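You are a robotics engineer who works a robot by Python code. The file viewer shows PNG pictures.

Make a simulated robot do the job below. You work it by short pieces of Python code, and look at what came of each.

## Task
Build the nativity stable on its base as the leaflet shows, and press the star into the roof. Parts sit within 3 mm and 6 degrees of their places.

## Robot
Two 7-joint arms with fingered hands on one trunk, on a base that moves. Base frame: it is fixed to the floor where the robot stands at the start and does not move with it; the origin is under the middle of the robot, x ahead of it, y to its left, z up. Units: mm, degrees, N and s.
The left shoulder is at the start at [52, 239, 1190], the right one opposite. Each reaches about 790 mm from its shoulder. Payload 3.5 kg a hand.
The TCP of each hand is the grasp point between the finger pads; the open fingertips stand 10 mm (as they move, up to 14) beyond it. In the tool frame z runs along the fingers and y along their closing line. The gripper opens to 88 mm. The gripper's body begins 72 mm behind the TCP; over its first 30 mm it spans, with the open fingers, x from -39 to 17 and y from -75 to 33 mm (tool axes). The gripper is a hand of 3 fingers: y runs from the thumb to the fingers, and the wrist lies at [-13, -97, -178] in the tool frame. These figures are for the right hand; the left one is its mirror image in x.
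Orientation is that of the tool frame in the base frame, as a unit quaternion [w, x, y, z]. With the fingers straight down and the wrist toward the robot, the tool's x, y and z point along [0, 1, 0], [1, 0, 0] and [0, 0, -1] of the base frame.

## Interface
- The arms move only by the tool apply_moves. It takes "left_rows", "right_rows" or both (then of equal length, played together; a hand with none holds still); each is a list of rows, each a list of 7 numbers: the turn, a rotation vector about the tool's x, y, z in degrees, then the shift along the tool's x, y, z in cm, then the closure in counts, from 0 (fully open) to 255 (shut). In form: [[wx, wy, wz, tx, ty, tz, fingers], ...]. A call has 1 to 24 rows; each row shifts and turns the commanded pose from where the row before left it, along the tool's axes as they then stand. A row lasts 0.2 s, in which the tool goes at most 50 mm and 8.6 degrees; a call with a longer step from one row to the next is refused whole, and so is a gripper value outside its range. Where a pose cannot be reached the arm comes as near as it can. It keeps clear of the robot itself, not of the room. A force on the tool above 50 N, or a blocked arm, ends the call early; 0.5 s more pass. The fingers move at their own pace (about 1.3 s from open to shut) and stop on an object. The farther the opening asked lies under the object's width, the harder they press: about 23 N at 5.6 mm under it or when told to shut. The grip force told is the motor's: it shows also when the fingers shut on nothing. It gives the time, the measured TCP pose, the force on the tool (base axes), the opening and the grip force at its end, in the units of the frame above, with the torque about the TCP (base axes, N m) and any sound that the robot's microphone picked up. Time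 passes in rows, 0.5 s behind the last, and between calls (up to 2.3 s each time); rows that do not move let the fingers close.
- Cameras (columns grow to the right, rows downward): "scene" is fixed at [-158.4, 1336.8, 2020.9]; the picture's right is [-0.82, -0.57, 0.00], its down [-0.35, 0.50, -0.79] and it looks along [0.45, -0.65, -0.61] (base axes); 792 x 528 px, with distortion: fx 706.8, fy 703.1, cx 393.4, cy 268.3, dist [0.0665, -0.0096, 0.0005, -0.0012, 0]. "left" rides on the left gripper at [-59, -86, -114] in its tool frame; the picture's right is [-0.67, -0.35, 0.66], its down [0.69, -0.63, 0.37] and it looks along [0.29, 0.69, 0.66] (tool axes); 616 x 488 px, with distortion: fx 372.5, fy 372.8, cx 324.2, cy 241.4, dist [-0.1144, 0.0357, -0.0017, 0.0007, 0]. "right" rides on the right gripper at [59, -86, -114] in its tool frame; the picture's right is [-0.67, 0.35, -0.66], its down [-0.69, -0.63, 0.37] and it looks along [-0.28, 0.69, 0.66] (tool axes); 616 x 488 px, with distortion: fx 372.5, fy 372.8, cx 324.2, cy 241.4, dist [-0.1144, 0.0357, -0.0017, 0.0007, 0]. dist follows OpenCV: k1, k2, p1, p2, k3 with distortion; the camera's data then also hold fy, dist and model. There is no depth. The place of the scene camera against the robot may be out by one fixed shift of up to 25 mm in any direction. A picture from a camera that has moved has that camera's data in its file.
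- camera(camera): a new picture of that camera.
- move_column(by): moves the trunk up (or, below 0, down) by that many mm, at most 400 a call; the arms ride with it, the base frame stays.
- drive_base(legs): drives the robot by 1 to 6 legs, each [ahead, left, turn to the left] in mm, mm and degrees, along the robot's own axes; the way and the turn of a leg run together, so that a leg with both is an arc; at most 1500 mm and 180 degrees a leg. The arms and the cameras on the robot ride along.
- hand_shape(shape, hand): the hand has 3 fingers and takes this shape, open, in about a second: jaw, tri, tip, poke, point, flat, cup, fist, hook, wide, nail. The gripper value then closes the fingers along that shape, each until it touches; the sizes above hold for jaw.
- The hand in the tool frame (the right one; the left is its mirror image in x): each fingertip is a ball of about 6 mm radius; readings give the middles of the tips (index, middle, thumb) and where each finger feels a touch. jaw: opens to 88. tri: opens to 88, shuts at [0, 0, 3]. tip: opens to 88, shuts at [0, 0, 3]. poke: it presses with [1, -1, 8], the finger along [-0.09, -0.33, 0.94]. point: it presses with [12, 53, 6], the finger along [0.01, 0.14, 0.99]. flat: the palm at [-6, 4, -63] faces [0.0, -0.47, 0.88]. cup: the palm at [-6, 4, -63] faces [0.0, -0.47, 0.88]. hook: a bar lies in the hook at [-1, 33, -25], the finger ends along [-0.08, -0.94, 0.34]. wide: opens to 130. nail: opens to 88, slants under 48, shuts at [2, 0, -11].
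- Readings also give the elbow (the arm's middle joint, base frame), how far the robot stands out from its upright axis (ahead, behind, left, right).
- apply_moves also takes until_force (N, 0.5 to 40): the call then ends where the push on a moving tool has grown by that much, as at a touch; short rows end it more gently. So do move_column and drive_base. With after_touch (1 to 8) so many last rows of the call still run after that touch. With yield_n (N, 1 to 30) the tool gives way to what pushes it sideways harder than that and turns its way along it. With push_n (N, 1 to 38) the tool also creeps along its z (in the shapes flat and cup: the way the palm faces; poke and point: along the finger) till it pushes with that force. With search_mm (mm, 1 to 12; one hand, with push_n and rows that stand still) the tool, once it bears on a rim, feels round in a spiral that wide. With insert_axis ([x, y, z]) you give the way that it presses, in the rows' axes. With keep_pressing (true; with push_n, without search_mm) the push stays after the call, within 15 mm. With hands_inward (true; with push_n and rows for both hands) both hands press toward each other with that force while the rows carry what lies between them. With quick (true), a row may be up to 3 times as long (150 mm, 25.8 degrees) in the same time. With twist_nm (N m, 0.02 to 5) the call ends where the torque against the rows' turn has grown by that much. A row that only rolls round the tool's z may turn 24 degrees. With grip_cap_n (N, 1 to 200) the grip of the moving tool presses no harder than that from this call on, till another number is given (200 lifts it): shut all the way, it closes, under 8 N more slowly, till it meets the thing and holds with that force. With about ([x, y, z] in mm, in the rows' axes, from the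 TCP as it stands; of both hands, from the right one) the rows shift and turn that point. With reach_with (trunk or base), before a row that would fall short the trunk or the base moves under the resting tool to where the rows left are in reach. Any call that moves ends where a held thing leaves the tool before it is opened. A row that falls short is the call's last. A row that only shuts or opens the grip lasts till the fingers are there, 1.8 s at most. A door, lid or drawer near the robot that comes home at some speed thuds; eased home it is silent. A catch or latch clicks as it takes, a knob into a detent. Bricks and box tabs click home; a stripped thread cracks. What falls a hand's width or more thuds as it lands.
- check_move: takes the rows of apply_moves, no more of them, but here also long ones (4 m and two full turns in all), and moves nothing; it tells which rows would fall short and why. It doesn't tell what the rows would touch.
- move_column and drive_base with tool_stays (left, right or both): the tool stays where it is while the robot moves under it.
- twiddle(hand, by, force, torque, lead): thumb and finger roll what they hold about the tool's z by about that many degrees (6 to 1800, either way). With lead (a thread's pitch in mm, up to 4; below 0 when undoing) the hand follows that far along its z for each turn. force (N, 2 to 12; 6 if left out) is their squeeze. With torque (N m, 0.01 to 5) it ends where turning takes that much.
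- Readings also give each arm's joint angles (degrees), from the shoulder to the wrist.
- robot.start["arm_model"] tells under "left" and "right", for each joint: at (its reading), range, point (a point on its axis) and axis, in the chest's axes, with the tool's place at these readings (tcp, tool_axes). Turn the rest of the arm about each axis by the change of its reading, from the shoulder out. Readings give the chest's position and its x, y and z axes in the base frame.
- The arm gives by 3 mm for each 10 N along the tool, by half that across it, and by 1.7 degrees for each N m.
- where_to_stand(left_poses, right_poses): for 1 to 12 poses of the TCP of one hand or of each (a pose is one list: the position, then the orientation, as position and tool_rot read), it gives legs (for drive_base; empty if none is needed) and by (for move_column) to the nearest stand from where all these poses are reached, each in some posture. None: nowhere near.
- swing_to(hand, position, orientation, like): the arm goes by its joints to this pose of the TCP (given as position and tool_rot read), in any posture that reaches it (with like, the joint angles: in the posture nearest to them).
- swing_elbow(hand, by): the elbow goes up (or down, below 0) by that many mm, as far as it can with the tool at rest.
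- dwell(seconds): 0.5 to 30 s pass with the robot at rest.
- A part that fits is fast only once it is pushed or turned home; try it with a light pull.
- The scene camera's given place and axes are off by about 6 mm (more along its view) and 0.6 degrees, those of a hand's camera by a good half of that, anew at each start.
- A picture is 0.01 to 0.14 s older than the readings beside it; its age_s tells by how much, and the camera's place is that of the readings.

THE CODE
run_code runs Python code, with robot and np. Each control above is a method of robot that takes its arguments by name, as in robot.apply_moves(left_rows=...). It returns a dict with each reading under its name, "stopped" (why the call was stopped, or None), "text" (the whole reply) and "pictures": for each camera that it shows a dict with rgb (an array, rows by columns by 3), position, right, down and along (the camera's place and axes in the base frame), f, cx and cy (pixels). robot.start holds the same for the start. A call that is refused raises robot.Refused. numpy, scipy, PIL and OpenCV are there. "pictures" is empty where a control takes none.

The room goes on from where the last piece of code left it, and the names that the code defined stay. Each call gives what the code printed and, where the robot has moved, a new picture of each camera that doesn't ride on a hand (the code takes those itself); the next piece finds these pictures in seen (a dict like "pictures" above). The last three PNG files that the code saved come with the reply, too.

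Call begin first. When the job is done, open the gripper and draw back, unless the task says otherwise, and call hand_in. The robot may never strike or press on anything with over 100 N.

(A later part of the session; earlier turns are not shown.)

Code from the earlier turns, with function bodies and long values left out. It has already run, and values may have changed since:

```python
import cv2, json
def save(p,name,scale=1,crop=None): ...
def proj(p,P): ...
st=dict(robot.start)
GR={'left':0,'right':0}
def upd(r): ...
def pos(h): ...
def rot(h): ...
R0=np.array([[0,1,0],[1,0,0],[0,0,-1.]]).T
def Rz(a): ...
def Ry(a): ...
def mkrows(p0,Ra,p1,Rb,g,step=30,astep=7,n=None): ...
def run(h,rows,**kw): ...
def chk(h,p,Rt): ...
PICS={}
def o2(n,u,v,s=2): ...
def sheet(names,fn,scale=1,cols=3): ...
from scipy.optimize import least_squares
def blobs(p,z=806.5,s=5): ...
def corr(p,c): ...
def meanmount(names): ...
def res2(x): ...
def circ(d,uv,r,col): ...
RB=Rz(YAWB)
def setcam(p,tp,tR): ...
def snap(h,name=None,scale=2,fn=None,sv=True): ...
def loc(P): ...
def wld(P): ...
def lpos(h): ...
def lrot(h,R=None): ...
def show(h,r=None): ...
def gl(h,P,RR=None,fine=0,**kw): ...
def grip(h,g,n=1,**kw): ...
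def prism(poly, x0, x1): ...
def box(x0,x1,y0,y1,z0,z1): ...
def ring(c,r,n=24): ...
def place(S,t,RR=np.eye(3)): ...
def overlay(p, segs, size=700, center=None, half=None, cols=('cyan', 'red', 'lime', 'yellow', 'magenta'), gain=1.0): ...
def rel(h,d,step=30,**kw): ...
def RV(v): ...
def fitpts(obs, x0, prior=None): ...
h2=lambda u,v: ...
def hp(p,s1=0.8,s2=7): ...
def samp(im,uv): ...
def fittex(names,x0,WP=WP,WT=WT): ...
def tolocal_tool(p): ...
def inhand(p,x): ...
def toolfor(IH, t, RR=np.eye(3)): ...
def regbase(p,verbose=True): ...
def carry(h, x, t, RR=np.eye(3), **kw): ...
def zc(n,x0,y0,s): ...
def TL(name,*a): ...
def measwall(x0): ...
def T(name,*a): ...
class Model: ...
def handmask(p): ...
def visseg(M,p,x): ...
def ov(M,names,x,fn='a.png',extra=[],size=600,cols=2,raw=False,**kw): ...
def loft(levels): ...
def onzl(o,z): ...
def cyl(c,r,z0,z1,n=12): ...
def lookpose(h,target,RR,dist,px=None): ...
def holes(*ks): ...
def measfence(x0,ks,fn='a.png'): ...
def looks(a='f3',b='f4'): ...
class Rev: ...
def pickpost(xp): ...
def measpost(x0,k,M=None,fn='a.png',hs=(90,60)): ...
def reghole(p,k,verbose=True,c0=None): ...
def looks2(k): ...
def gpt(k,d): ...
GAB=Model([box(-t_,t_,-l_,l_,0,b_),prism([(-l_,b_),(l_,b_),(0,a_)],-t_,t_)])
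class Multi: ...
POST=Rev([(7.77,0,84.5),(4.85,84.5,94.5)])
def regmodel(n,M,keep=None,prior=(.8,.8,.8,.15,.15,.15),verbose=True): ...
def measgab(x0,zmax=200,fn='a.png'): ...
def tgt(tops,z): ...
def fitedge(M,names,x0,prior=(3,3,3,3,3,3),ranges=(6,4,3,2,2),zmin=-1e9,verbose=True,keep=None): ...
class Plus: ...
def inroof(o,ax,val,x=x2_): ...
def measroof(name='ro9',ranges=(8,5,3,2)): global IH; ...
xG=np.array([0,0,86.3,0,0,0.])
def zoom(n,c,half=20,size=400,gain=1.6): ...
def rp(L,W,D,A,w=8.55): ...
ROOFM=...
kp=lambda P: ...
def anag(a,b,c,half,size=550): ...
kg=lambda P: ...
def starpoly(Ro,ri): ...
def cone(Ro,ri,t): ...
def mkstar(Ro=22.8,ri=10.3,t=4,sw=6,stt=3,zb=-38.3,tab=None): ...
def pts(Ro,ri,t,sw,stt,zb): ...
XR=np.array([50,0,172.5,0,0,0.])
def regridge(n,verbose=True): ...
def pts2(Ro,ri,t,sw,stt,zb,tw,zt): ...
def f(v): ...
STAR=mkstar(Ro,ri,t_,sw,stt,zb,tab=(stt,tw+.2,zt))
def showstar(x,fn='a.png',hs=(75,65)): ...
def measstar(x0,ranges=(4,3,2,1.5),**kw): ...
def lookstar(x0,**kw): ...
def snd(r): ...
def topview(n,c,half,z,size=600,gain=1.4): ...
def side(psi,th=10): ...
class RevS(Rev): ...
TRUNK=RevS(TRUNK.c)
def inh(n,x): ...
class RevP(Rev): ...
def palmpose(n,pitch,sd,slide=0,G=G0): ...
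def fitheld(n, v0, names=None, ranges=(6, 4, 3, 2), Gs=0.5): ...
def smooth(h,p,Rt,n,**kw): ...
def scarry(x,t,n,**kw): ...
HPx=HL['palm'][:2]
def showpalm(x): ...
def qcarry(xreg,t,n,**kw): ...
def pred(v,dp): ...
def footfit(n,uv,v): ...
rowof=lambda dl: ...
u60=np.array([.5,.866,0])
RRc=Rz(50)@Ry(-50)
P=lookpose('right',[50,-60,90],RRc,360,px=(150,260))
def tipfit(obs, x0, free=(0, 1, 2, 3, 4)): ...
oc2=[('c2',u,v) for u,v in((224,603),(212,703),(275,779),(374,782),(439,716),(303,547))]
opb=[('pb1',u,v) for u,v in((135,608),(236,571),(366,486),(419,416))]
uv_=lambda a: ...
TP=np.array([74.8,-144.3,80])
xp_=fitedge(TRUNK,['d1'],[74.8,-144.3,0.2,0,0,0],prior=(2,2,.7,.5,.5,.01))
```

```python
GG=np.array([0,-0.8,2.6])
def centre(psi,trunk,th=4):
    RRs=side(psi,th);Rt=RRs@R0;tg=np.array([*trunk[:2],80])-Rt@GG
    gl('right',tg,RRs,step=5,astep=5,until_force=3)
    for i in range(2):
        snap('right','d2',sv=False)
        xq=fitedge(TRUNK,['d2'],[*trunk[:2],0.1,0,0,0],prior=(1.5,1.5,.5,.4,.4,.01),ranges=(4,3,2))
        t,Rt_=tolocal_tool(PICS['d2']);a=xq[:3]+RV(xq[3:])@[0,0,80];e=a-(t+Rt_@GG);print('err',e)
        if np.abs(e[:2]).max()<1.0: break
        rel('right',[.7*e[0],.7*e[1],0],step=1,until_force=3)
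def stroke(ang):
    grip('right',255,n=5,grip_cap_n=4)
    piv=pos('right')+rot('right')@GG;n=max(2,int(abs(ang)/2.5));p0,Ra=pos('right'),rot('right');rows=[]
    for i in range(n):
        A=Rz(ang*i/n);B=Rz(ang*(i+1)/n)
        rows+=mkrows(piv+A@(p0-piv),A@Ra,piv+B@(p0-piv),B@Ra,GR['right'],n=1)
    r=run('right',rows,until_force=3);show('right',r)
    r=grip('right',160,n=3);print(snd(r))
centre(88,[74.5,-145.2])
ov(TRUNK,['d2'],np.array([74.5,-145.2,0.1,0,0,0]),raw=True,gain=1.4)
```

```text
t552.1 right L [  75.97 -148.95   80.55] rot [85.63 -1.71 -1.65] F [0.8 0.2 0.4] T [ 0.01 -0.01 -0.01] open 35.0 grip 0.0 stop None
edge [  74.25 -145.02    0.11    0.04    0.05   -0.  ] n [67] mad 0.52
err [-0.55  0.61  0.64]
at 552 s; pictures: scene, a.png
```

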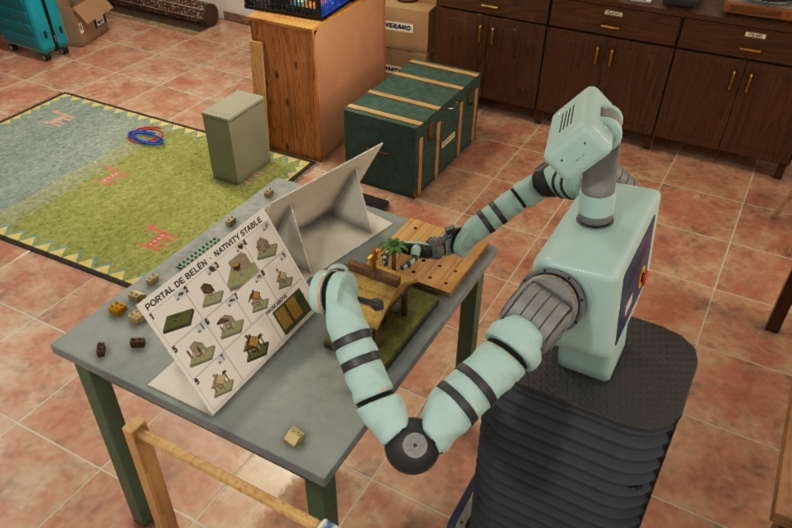

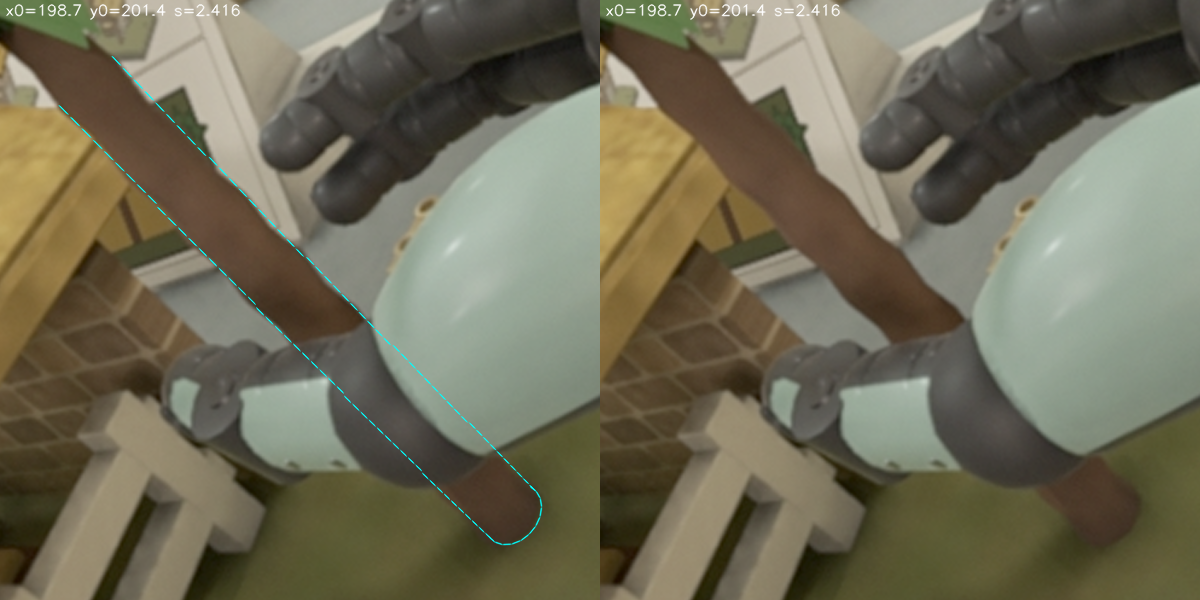

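```python
stroke(-28)
snap('right','d3')
xq=fitedge(TRUNK,['d3'],[74.5,-145,0.1,0,0,0],prior=(1.5,1.5,.5,1,1,.01),ranges=(4,3,2))
print(st['right_joint angles'],loc(np.array(st['right_elbow'])))
```

```text
t554.2 right L [  75.94 -149.25   80.75] rot [85.63 -1.71 -1.65] F [ 0.1 -0.3  0.1] T [ 0.03  0.03 -0.05] open 7.6 grip 4.1 stop None
    {'left_mean force': [-0.19, -0.01, 0.16], 'right_mean force': [-0.14, 0.03, -0.06], 'right_touch': [[7.7, 3.2, 3.5], [-8.2, 3.3, 3.7], [0.0, -8.0, 4.7]]}
    tips [[8.3, 7.7, 2.9], [-7.1, 8.0, 4.3], [-0.1, -13.6, 1.8]]
t556.9 right L [  74.62 -147.13   80.25] rot [ 83.3  -22.46 -24.02] F [0.2 0.1 0.3] T [-0.   -0.01  0.03] open 7.5 grip 4.3 stop None
    {'right_touch': [[6.4, 2.9, 4.3], [-7.3, 4.1, 5.5], [0.0, -7.9, 4.3]]}
t558.7 right L [  74.71 -147.24   80.25] rot [ 83.42 -22.38 -24.11] F [-0.4 -0.6 -0.2] T [-0.04  0.    0.  ] open 31.2 grip 0.0 stop None
    {'left_mean force': [0.2, -0.01, -0.08], 'right_mean force': [0.06, 0.17, -0.12]}
    tips [[7.9, 21.2, 3.8], [-6.7, 22.7, 4.2], [-0.3, -23.7, 3.4]]
{}
edge [  73.78 -144.13    0.1    -0.34   -0.21   -0.  ] n [68] mad 0.46
[21.2, 40.6, -46.8, 98.8, 107.9, 28.9, 6.6] [-301.56 -444.31  156.45]
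at 559 s; pictures: scene, d3.png
```

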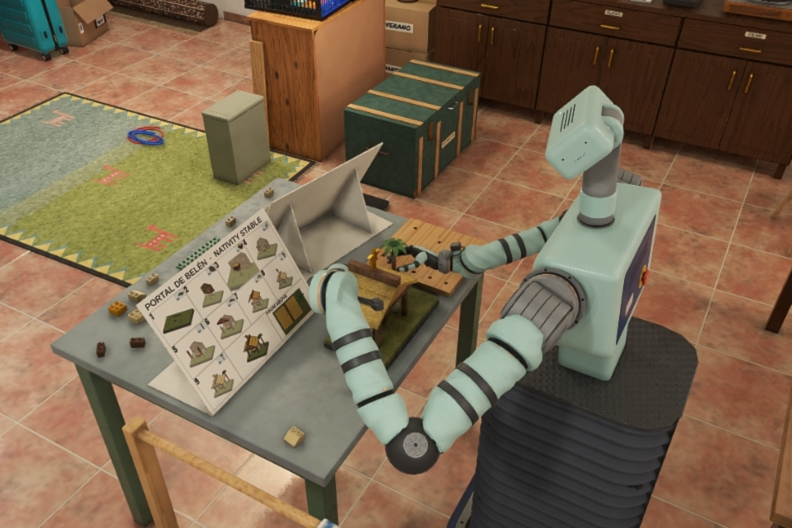

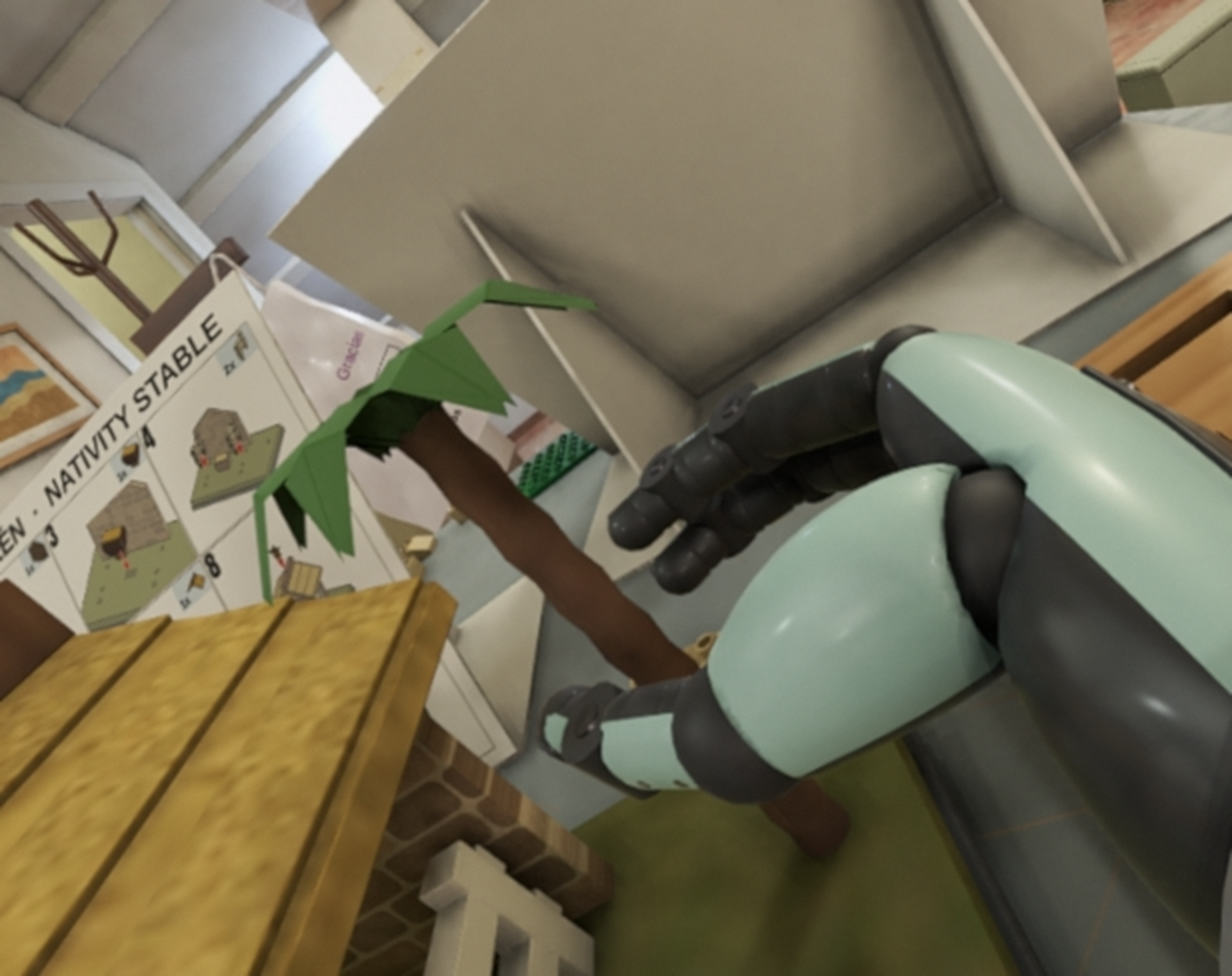

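```python
a=tipfit([('d1',u,v) for u,v in((222,615),(256,603),(382,493),(496,374),(505,346))],[74.5,-145,130,39,10],free=(0,1,2,4))
b=tipfit([('d3',u,v) for u,v in((269,602),(348,555),(509,410),(597,305))],[74,-144.3,130,39,-16],free=(0,1,2,4))
rem=-45-b[4];print('remaining',rem)
centre(60-rem,[74.4,-145.0])
```

```text
tips [  75.36 -144.25  131.25   39.     10.02] 1.2
tips [  72.1  -146.06  131.1    39.    -10.62] 5.5
remaining -34.37943659832146
t561.0 right L [  74.12 -148.29   79.55] rot [85.99  3.64  3.64] F [-0.2  0.6 -0.2] T [-0.02  0.02 -0.03] open 31.5 grip 0.1 stop None
edge [  73.6  -146.02   -0.03    0.07    0.13    0.  ] n [71] mad 0.45
err [ 0.15 -0.31  0.55]
at 561 s; pictures: scene
```

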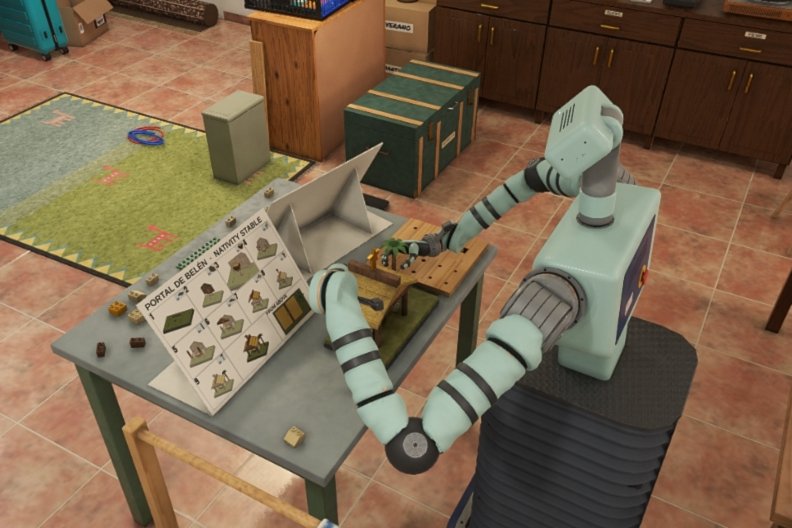

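```python
for y0 in(-8,-12,-20): tipfit([('d3',u,v) for u,v in((269,602),(348,555),(509,410),(597,305))],[74,-144.3,131,39,y0],free=(0,1,2,4))
def tipseg(x):
    a=np.radians(x[4]+45*np.arange(8));Pt=np.c_[x[0]+x[3]*np.cos(a),x[1]+x[3]*np.sin(a),np.full(8,x[2])];Pb=np.c_[x[0]+27*np.cos(a),x[1]+27*np.sin(a),np.full(8,x[2]+15)]
    return np.stack([Pb,Pt],1)
sheet([overlay(n,[tipseg([74,-145,131,39,-11])],center=[74,-145,133],half=120,size=750,gain=1.3) for n in('d2','d3')],'a.png',1,2)
```

```text
tips [  75.23 -142.74  131.12   39.     -7.3 ] 0.9
tips [  75.23 -142.74  131.12   39.     -7.3 ] 0.9
tips [  72.1  -146.06  131.1    39.    -10.62] 5.5
at 561 s; pictures: a.png
```

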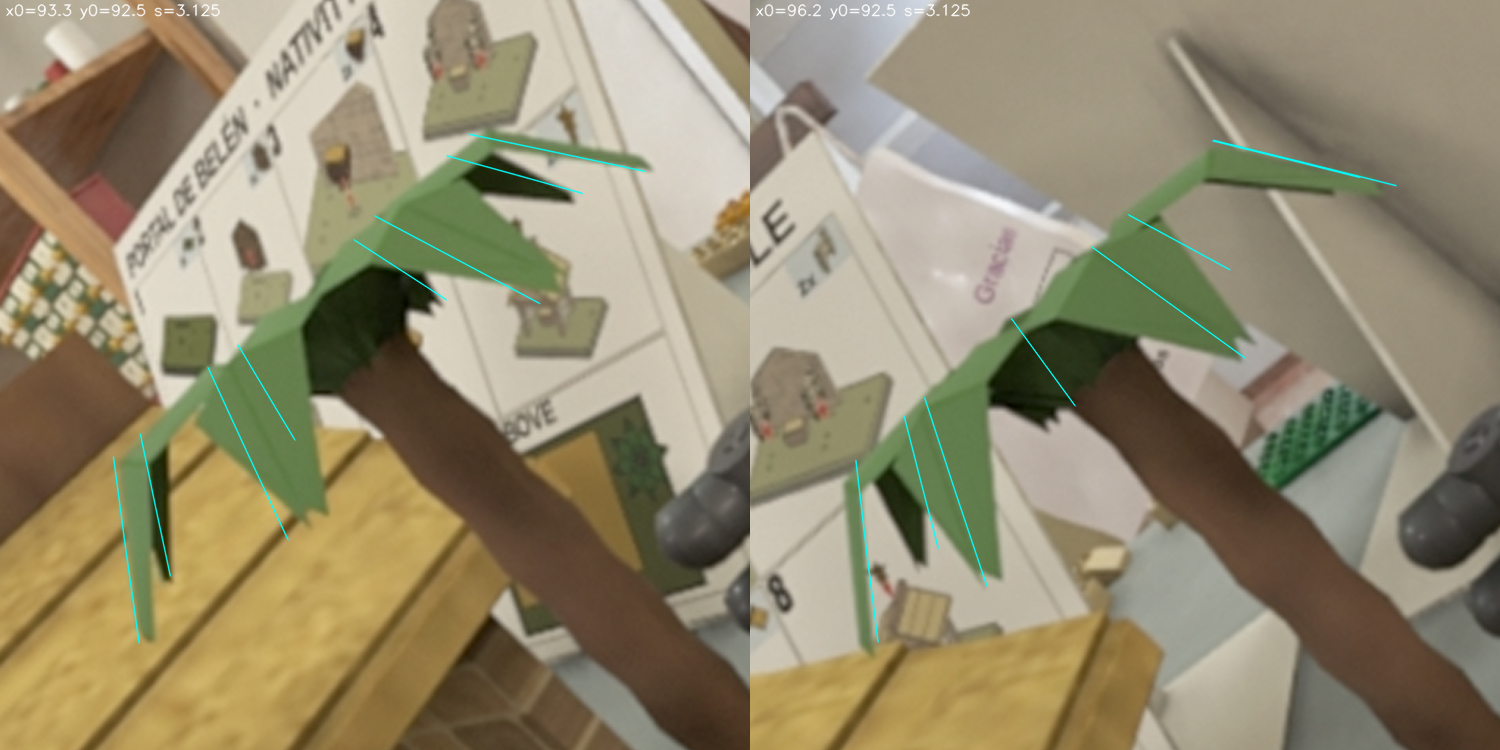

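```python
stroke(-35)
snap('right','d4',sv=False)
xq=fitedge(TRUNK,['d4'],[74.2,-144.5,0.1,0,0,0],prior=(1.5,1.5,.5,1,1,.01),ranges=(4,3,2))
sheet([overlay('d4',[tipseg([75,-143,131,39,-32])],center=[74,-145,133],half=120,size=750,gain=1.3,cols=c_) for c_ in(('cyan',),())],'a.png',1,2)
```

```text
t563.1 right L [  74.1  -148.49   79.15] rot [85.93  3.46  3.54] F [ 0.3 -0.6  0.4] T [-0.02 -0.04  0.  ] open 6.1 grip 4.2 stop None
    {'left_mean force': [-0.09, 0.14, -0.05], 'right_mean force': [-0.07, -0.1, 0.04], 'right_touch': [[6.7, 2.6, 3.5], [-7.1, 3.8, 3.1], [-0.5, -8.9, 2.7]]}
    tips [[7.7, 7.7, 4.1], [-6.7, 8.1, 3.2], [0.2, -13.6, 3.2]]
t566.3 right L [  74.75 -145.74   79.55] rot [ 83.83 -22.7  -24.41] F [ 0.1 -0.2  0.3] T [-0.01 -0.02 -0.02] open 6.3 grip 4.1 stop None
    {'right_touch': [[6.7, 4.0, 3.1], [-6.9, 4.0, 3.1], [0.2, -8.8, 2.4]]}
t568.0 right L [  74.85 -145.64   79.75] rot [ 83.83 -22.7  -24.41] F [ 0.7 -1.   0.5] T [-0.02  0.01 -0.04] open 31.1 grip 0.0 stop None
    {'left_mean force': [-0.08, 0.11, 0.1], 'right_mean force': [0.03, 0.04, -0.08]}
    tips [[6.9, 21.6, 3.6], [-7.0, 23.1, 3.7], [0.2, -23.3, 3.0]]
{}
edge [  73.18 -144.02    0.04    0.15    0.11   -0.  ] n [68] mad 0.51
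at 568 s; pictures: scene, a.png
```

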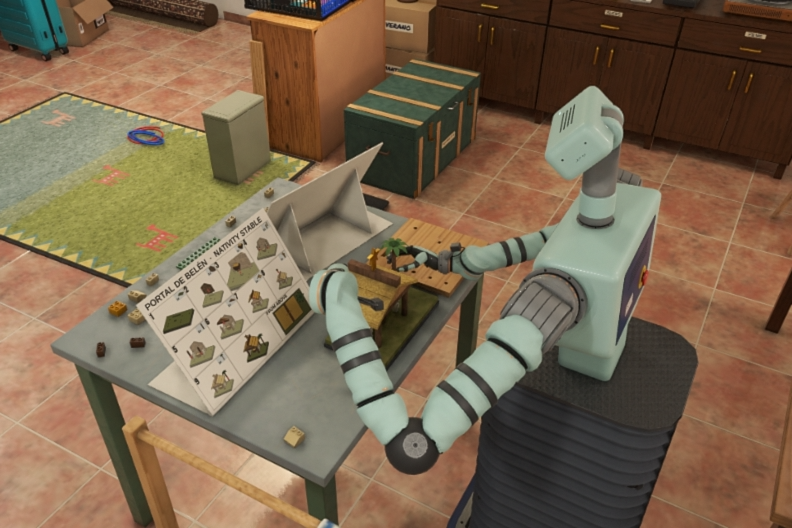

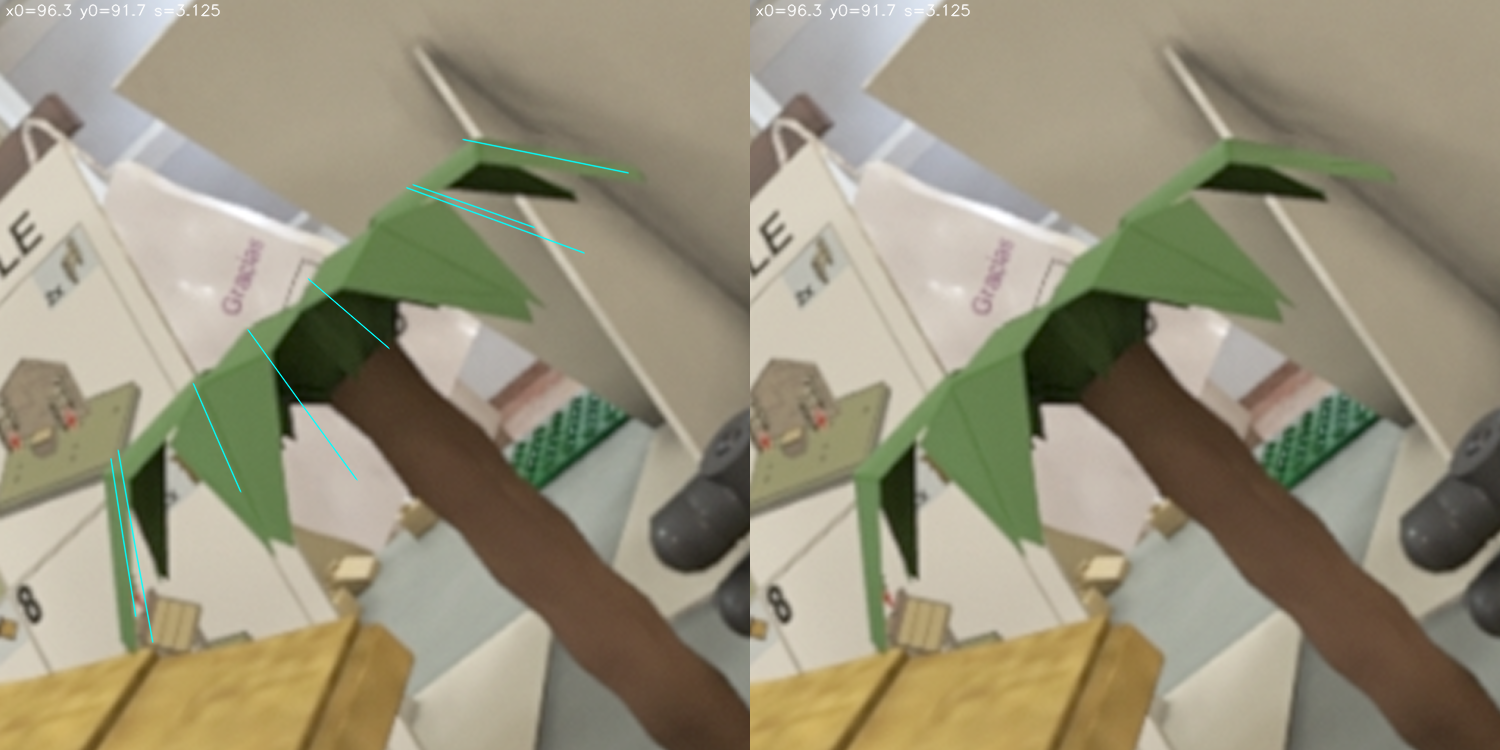

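```python
cv_=lambda u,v:(2*(96.3+u/3.125)+.5,2*(91.7+v/3.125)+.5)
for y0 in(-42,-47): tipfit([('d4',*cv_(u,v)) for u,v in((135,655),(283,549),(538,314),(648,180),(165,580),(577,200))],[74.5,-143.5,131,39,y0],free=(0,1,2,4))
```

```text
tips [  74.36 -143.92  130.53   39.    -46.25] 1.5
tips [  74.36 -143.92  130.53   39.    -46.25] 1.5
at 568 s; pictures: none, as the robot has not moved
```

```python
r=rel('right',-30*u60,step=5,until_force=3);print(snd(r))
r=rel('right',-50*u60+[0,0,8],step=10,until_force=4);print(snd(r))
gl('right',[-5,-260,170],side(50,25),step=15)
gl('right',[-43,-257,166],Rz(50)@Ry(-50),step=15)
snap('right','e1')
RRf=Rz(10)@Ry(-45)
P=lookpose('right',[30,-30,70],RRf,300,px=(160,250));chk('right',wld(P),RB@RRf@R0)
RRf2=Rz(25)@Ry(-45)
P2=lookpose('right',[30,-20,70],RRf2,290,px=(160,250));chk('right',wld(P2),RB@RRf2@R0)
```

```text
t569.9 right L [  59.09 -173.07   81.05] rot [ 83.83 -22.7  -24.41] F [0.3 0.4 0.2] T [-0.02 -0.04 -0.04] open 31.1 grip 0.0 stop None
{}
t572.4 right L [  33.18 -216.57   87.45] rot [ 83.87 -22.71 -24.51] F [ 0.2 -0.1  0.3] T [0.01 0.02 0.  ] open 31.1 grip 0.1 stop None
{}
t574.1 right L [  -7.73 -260.55  170.55] rot [ 62.11 -22.77 -35.41] F [-0.6 -0.1  0.9] T [-0.   -0.03  0.  ] open 31.1 grip 0.1 stop None
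t577.3 right L [ -42.33 -256.7   165.35] rot [ 21.61 -46.71  46.63] F [ 1.  -0.4 -0.4] T [-0.   -0.02 -0.03] open 31.1 grip 0.0 stop None
cam [-254.2   -78.23  153.08] tcp [-107.58 -110.91  135.56] dir [ 0.95  0.16 -0.28]
every row is in reach
right fingertips at the last pose, as now bent (base frame): [[474.0, 163.0, 954.0], [479.0, 150.0, 955.0], [445.0, 148.0, 923.0]]
cam [-223.3  -136.14  150.32] tcp [ -73.21 -129.75  132.79] dir [ 0.87  0.4  -0.28]
every row is in reach
right fingertips at the last pose, as now bent (base frame): [[507.0, 151.0, 951.0], [514.0, 140.0, 952.0], [482.0, 129.0, 920.0]]
at 577 s; pictures: scene, e1.png
```

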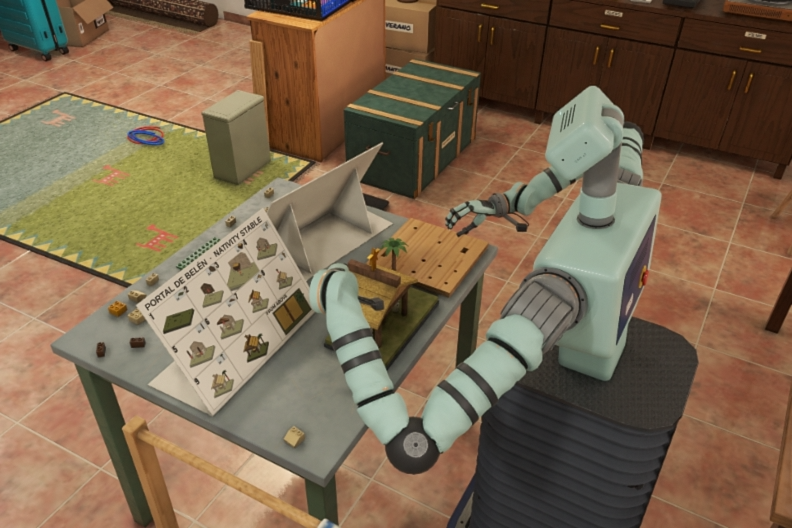

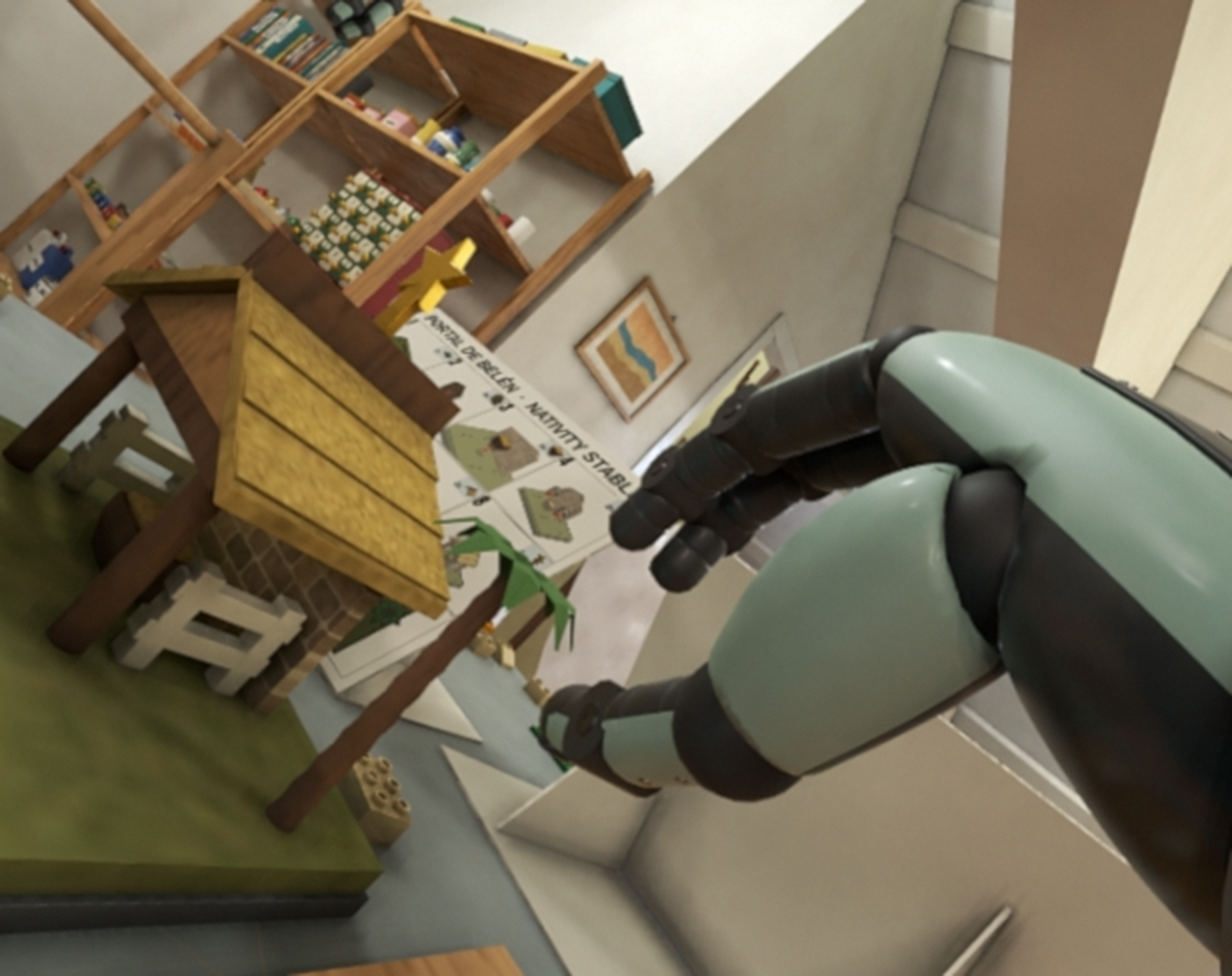

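```python
gl('right',P2,RRf2,step=15,until_force=5)
snap('right','e2')
ns=['e1','e2']
print('postR');a1=fitedge(POST,ns,[0,-66,1.5,0,0,0],prior=(2,2,2,2,2,.01),keep=lambda P:(P[:,2]<70)&(P[:,2]>-.1))
print('postL');a2=fitedge(POST,ns,[0,66,1.5,0,0,0],prior=(2,2,2,2,2,.01),keep=lambda P:(P[:,2]<70)&(P[:,2]>-.1))
print('gable');a3_=fitedge(GAB,ns,xG,prior=(2,2,2,1,1,1),keep=lambda P:(P[:,2]<14))
print('roof');a4_=fitedge(ROOFM,ns,[50,0,172.5,0,0,0],keep=kp)
print('star');a5=fitedge(STAR,ns,[50,0,212.5,0,0,0],zmin=173,ranges=(4,3,2))
print('palm');a6=fitedge(TRUNK,ns,[*HPx,1,0,0,0],prior=(2,2,2,2,2,.01))
nom=lambda n:[np.concatenate([visseg(POST,n,np.array([0,-66,1.5,0,0,0.])),visseg(POST,n,np.array([0,66,1.5,0,0,0.])),visseg(GAB,n,xG),visseg(ROOFM,n,XR),visseg(STAR,n,np.array([50,0,212.6,0,0,0])),visseg(TRUNK,n,np.array([*HPx,1.5,0,0,0]))])]
sheet([overlay('e2',nom('e2'),center=(170,270),half=190,size=850,gain=1.6,cols=c_) for c_ in(('cyan',),())],'a.png',1,2)
```

```text
t583.2 right L [ -71.05 -129.    131.45] rot [  9.98 -43.86  23.63] F [-0.6 -0.   0.3] T [ 0.    0.   -0.04] open 31.1 grip 0.1 stop None
postR
edge [ -0.25 -66.49   0.42   0.16  -0.09  -0.  ] n [58, 64] mad 0.25
postL
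edge [-0.68 65.36  1.24  0.09 -0.11  0.  ] n [62, 56] mad 0.26
gable
edge [ 2.99  1.13 84.1   0.64 -0.08  1.11] n [74, 79] mad 0.54
roof
edge [ 49.01   0.67 172.18  -0.12  -0.2    0.48] n [201, 176] mad 0.46
star
edge [ 48.36  -0.56 212.34  -0.54   0.59  -1.9 ] n [110, 117] mad 0.48
palm
edge [  75.13 -145.14   -0.3     0.06    0.15    0.  ] n [108, 75] mad 0.27
at 583 s; pictures: scene, e2.png, a.png
```

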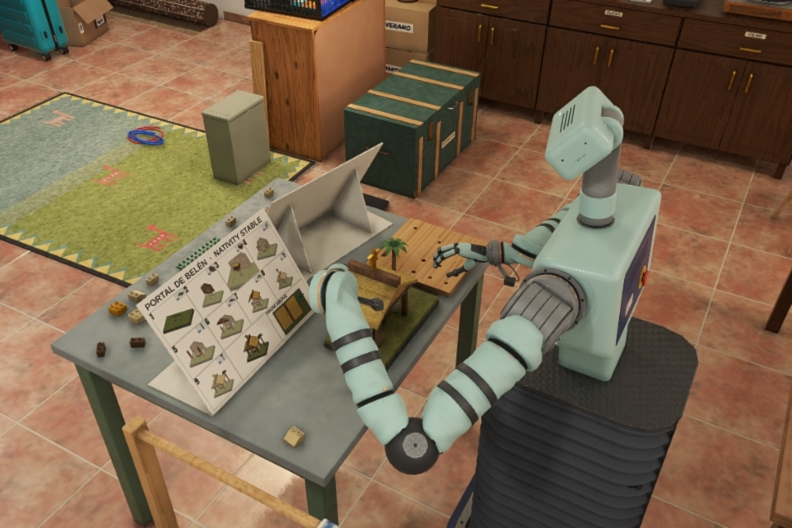

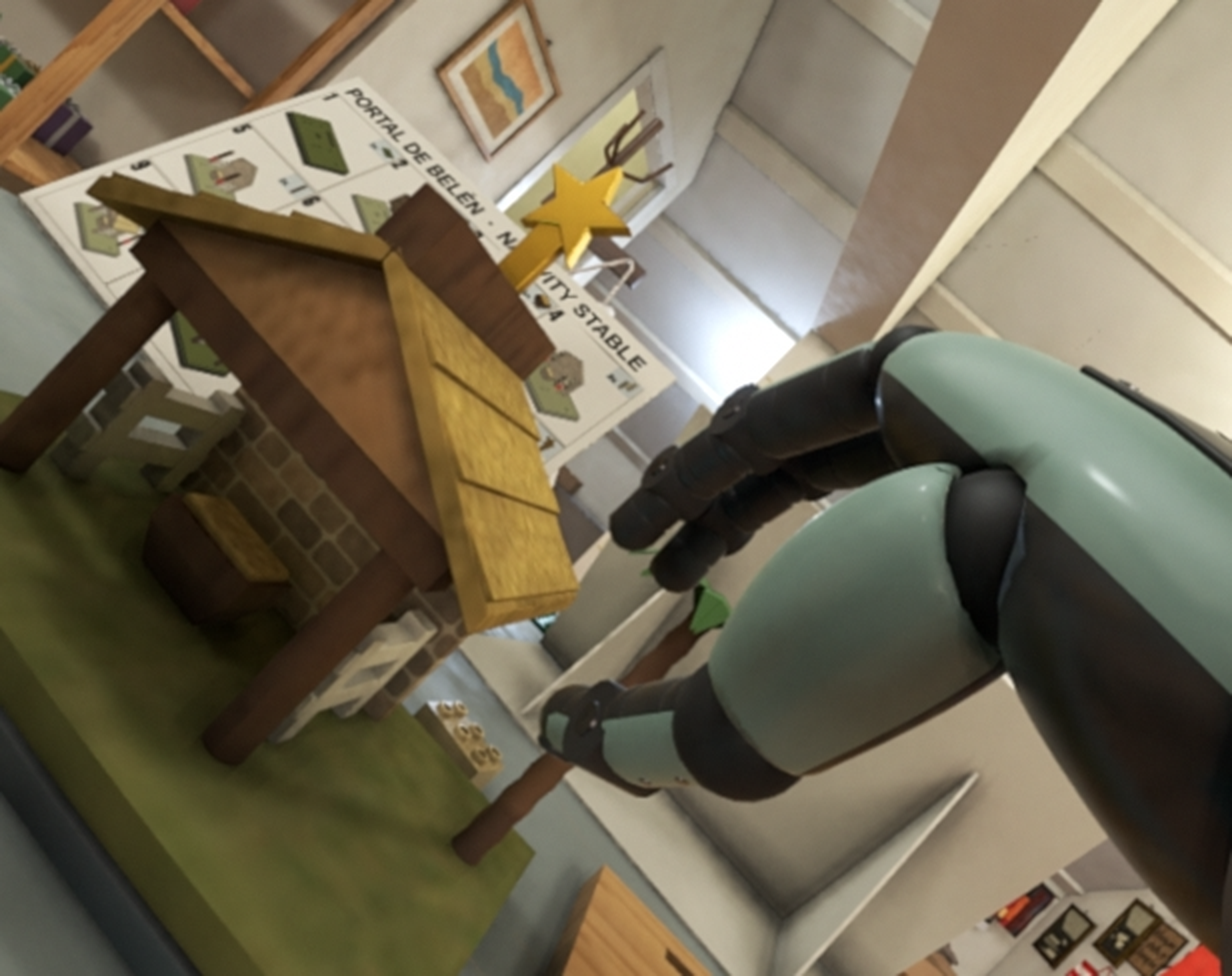

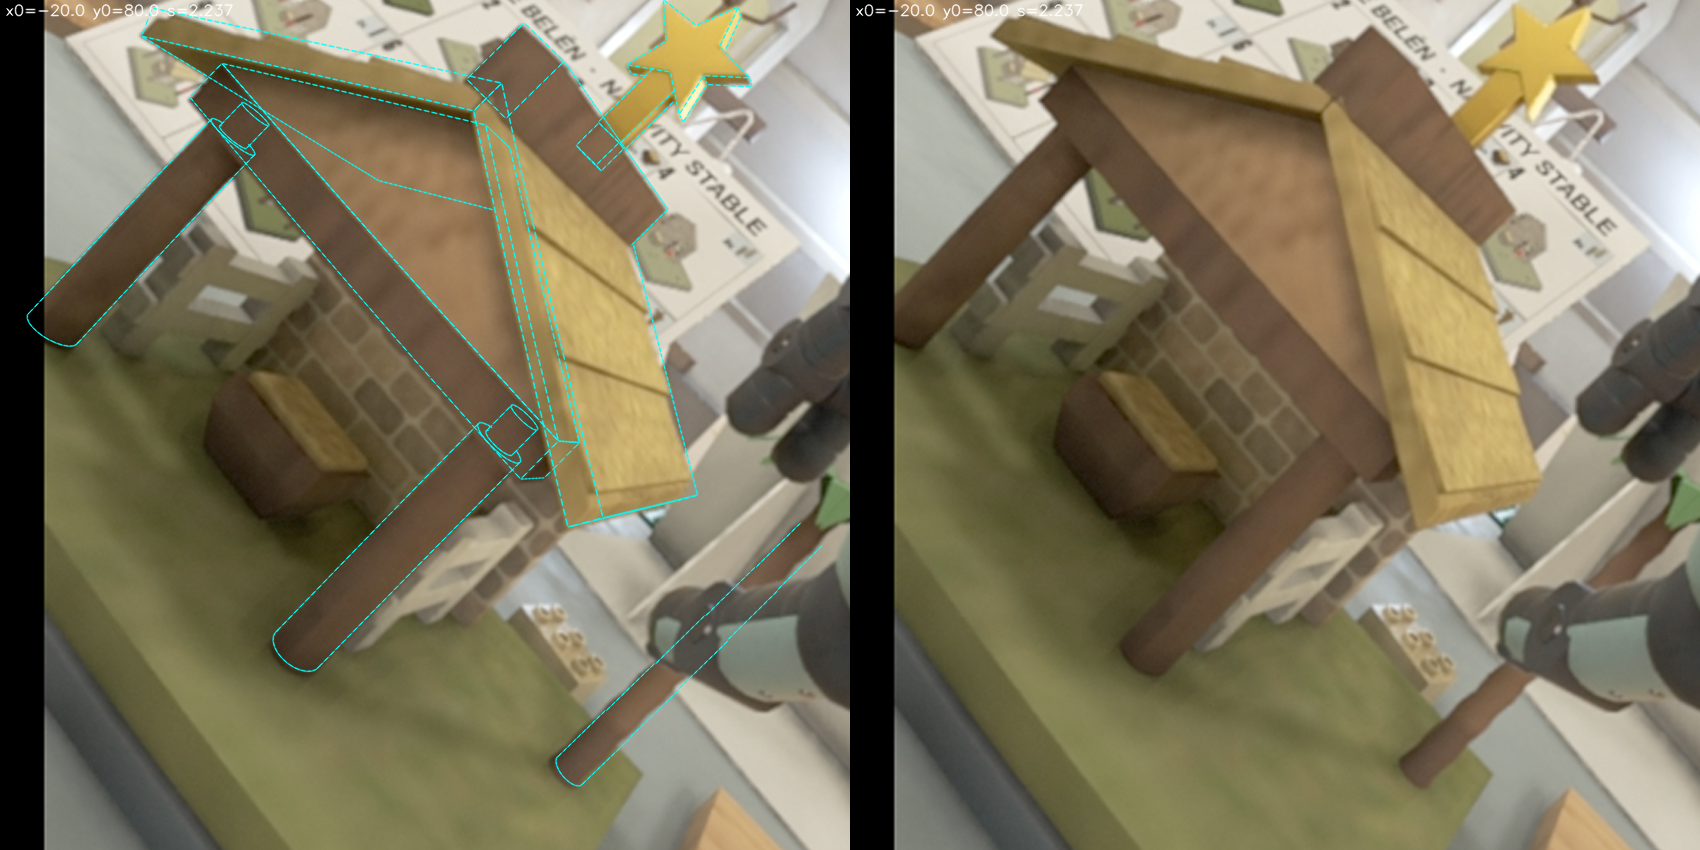

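```python
K=np.array([[372.5,0,324.2],[0,372.8,241.4],[0,0,1]]);DD=np.array([-0.1144,0.0357,-0.0017,0.0007,0])
def rect(n,src2,W=1160,Hh=680,m=60):
    src=cv2.undistortPoints((np.float32(src2)/2-.25).reshape(-1,1,2),K,DD).reshape(-1,2)
    dst=np.float32([[0,0],[W,0],[W,Hh],[0,Hh]])+m
    Hm=cv2.getPerspectiveTransform(dst,src.astype('f4'))
    X,Y=np.meshgrid(np.arange(W+2*m),np.arange(Hh+2*m));q=np.stack([X,Y,np.ones_like(X)],-1)@Hm.T;q=q/q[...,2:]
    uv=cv2.projectPoints(q.reshape(-1,3).astype(float),np.zeros(3),np.zeros(3),K,DD)[0].reshape(*X.shape,2).astype('f4')
    return cv2.remap((255*(PICS[n]['rgb']/255.)**(1/1.7)).astype('u1'),uv[...,0],uv[...,1],cv2.INTER_CUBIC)
A=rect('pa0',[[199,35],[300,206],[207,279],[115,110]])
save(A,'a.png')
# real base outline
save(np.hstack([topview('pa0',(100,-140),70,0.5,size=560),topview('c1',(-20,-130),70,0.5,size=560),topview('e2',(-20,-100),70,0.5,size=560)]),'b.png')
```

```text
at 583 s; pictures: a.png, b.png
```

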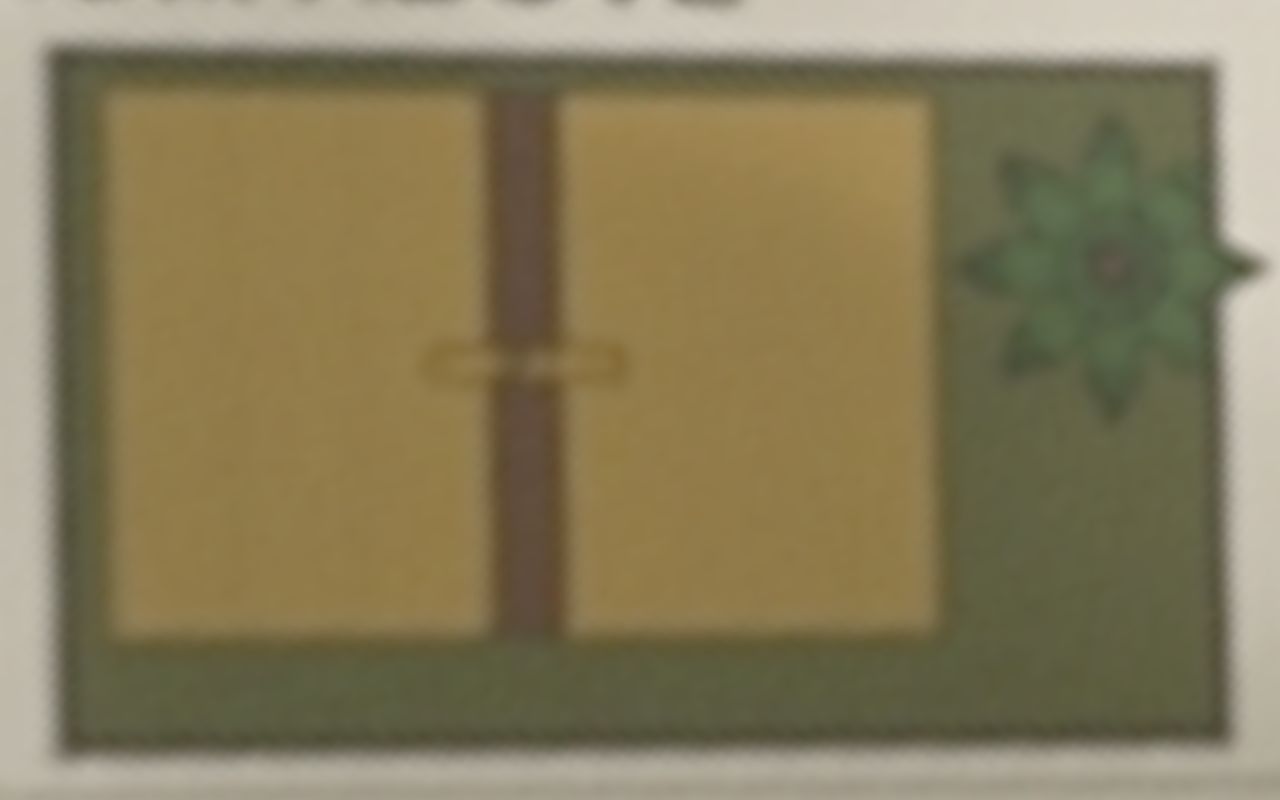

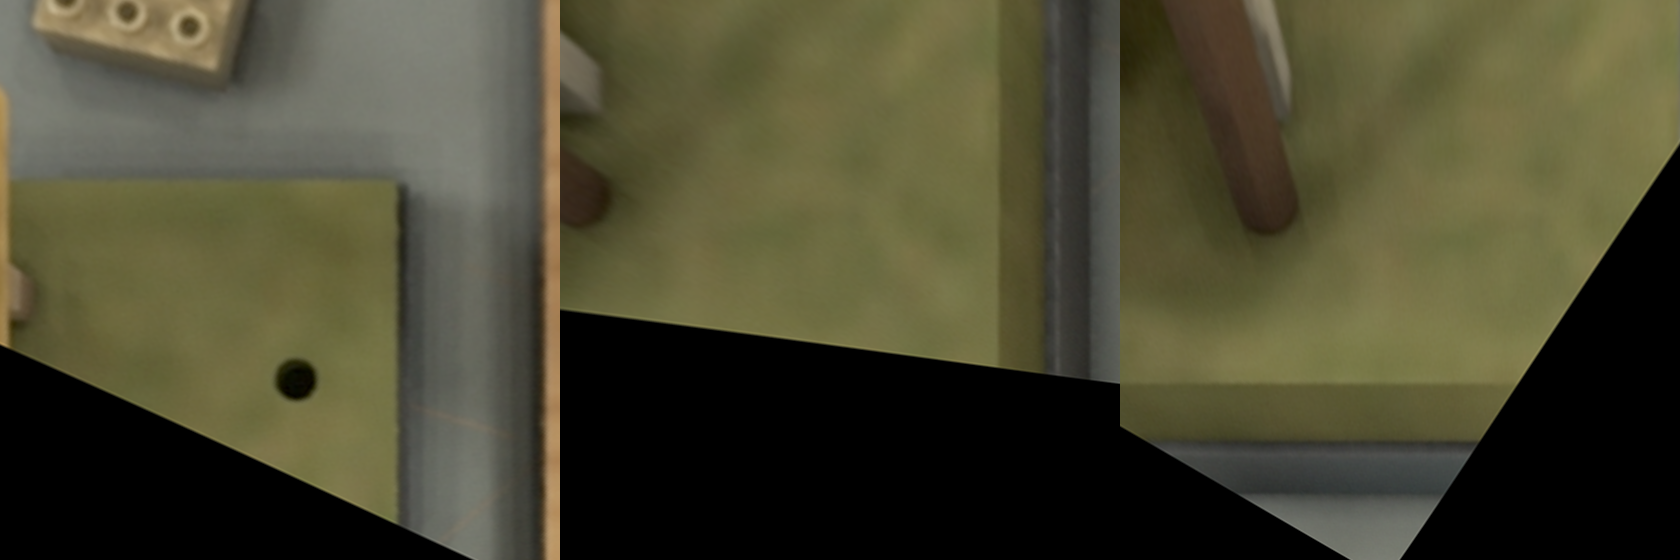

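```python
gl('right',[-60,-250,200],Rz(30)@Ry(-45),step=20)
gl('right',[-20,-340,260],Rz(40)@Ry(-35),step=20)
gl('left',[-10,310,290],Rz(-50)@Ry(-20),step=20)
grip('right',0,n=3,grip_cap_n=200);grip('left',0,n=3,grip_cap_n=200)
r=upd(robot.dwell(seconds=4));print(snd(r))
snap('right','z1',sv=False);snap('left','z2',sv=False);sheet(['z1','z2'],'a.png',1.4,2)
p=snap('scene','z0',sv=False);save(p,'z0.png',3.5,crop=(60,130,520,470))
```

```text
t584.7 right L [ -63.48 -199.33  172.45] rot [ 10.66 -44.16  26.07] F [ 0.6 -0.3 -0.4] T [-0.   -0.01 -0.03] open 31.1 grip 0.2 stop None
    {'right hand out of reach, approached as far as the arm can': 'row 5 (row 5: joint 4, 5 at its end (1 is at the shoulder); short by 19.0 mm and 1.0 degrees)'}
t587.0 right L [ -19.8  -339.6   259.55] rot [ 12.64 -33.86  38.73] F [-0.2  0.1 -0.5] T [ 0.02 -0.04  0.  ] open 31.1 grip 0.0 stop None
t588.5 left L [ -8.43 311.31 289.25] rot [ -8.83 -19.06 -49.43] F [1.  0.4 0.2] T [-0.01  0.    0.  ] open 37.1 grip 0.0 stop None
t594.0 right L [ -19.52 -339.82  259.45] rot [ 12.3  -33.82  38.78] F [-0.  -0.2 -0.8] T [-0.03  0.01  0.04] open 80.8 grip 0.1 stop None
    {'left_mean force': [0.02, 0.05, -0.01], 'right_mean force': [-0.11, -0.03, 0.01]}
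    tips [[8.5, 48.7, 2.1], [-6.8, 50.5, 3.1], [-0.2, -49.9, 1.0]]
t599.9 left L [ -8.01 309.26 290.05] rot [ -8.75 -18.98 -49.44] F [ 0.2  0.3 -0.9] T [ 0.04 -0.01 -0.04] open 83.3 grip 0.1 stop None
    {'left_mean force': [-0.05, 0.08, -0.1], 'right_mean force': [0.01, 0.15, -0.04]}
    tips [[-6.5, 49.3, 1.7], [6.4, 49.8, 2.8], [-0.2, -50.1, 1.4]]
{}
at 606 s; pictures: scene, a.png, z0.png
```

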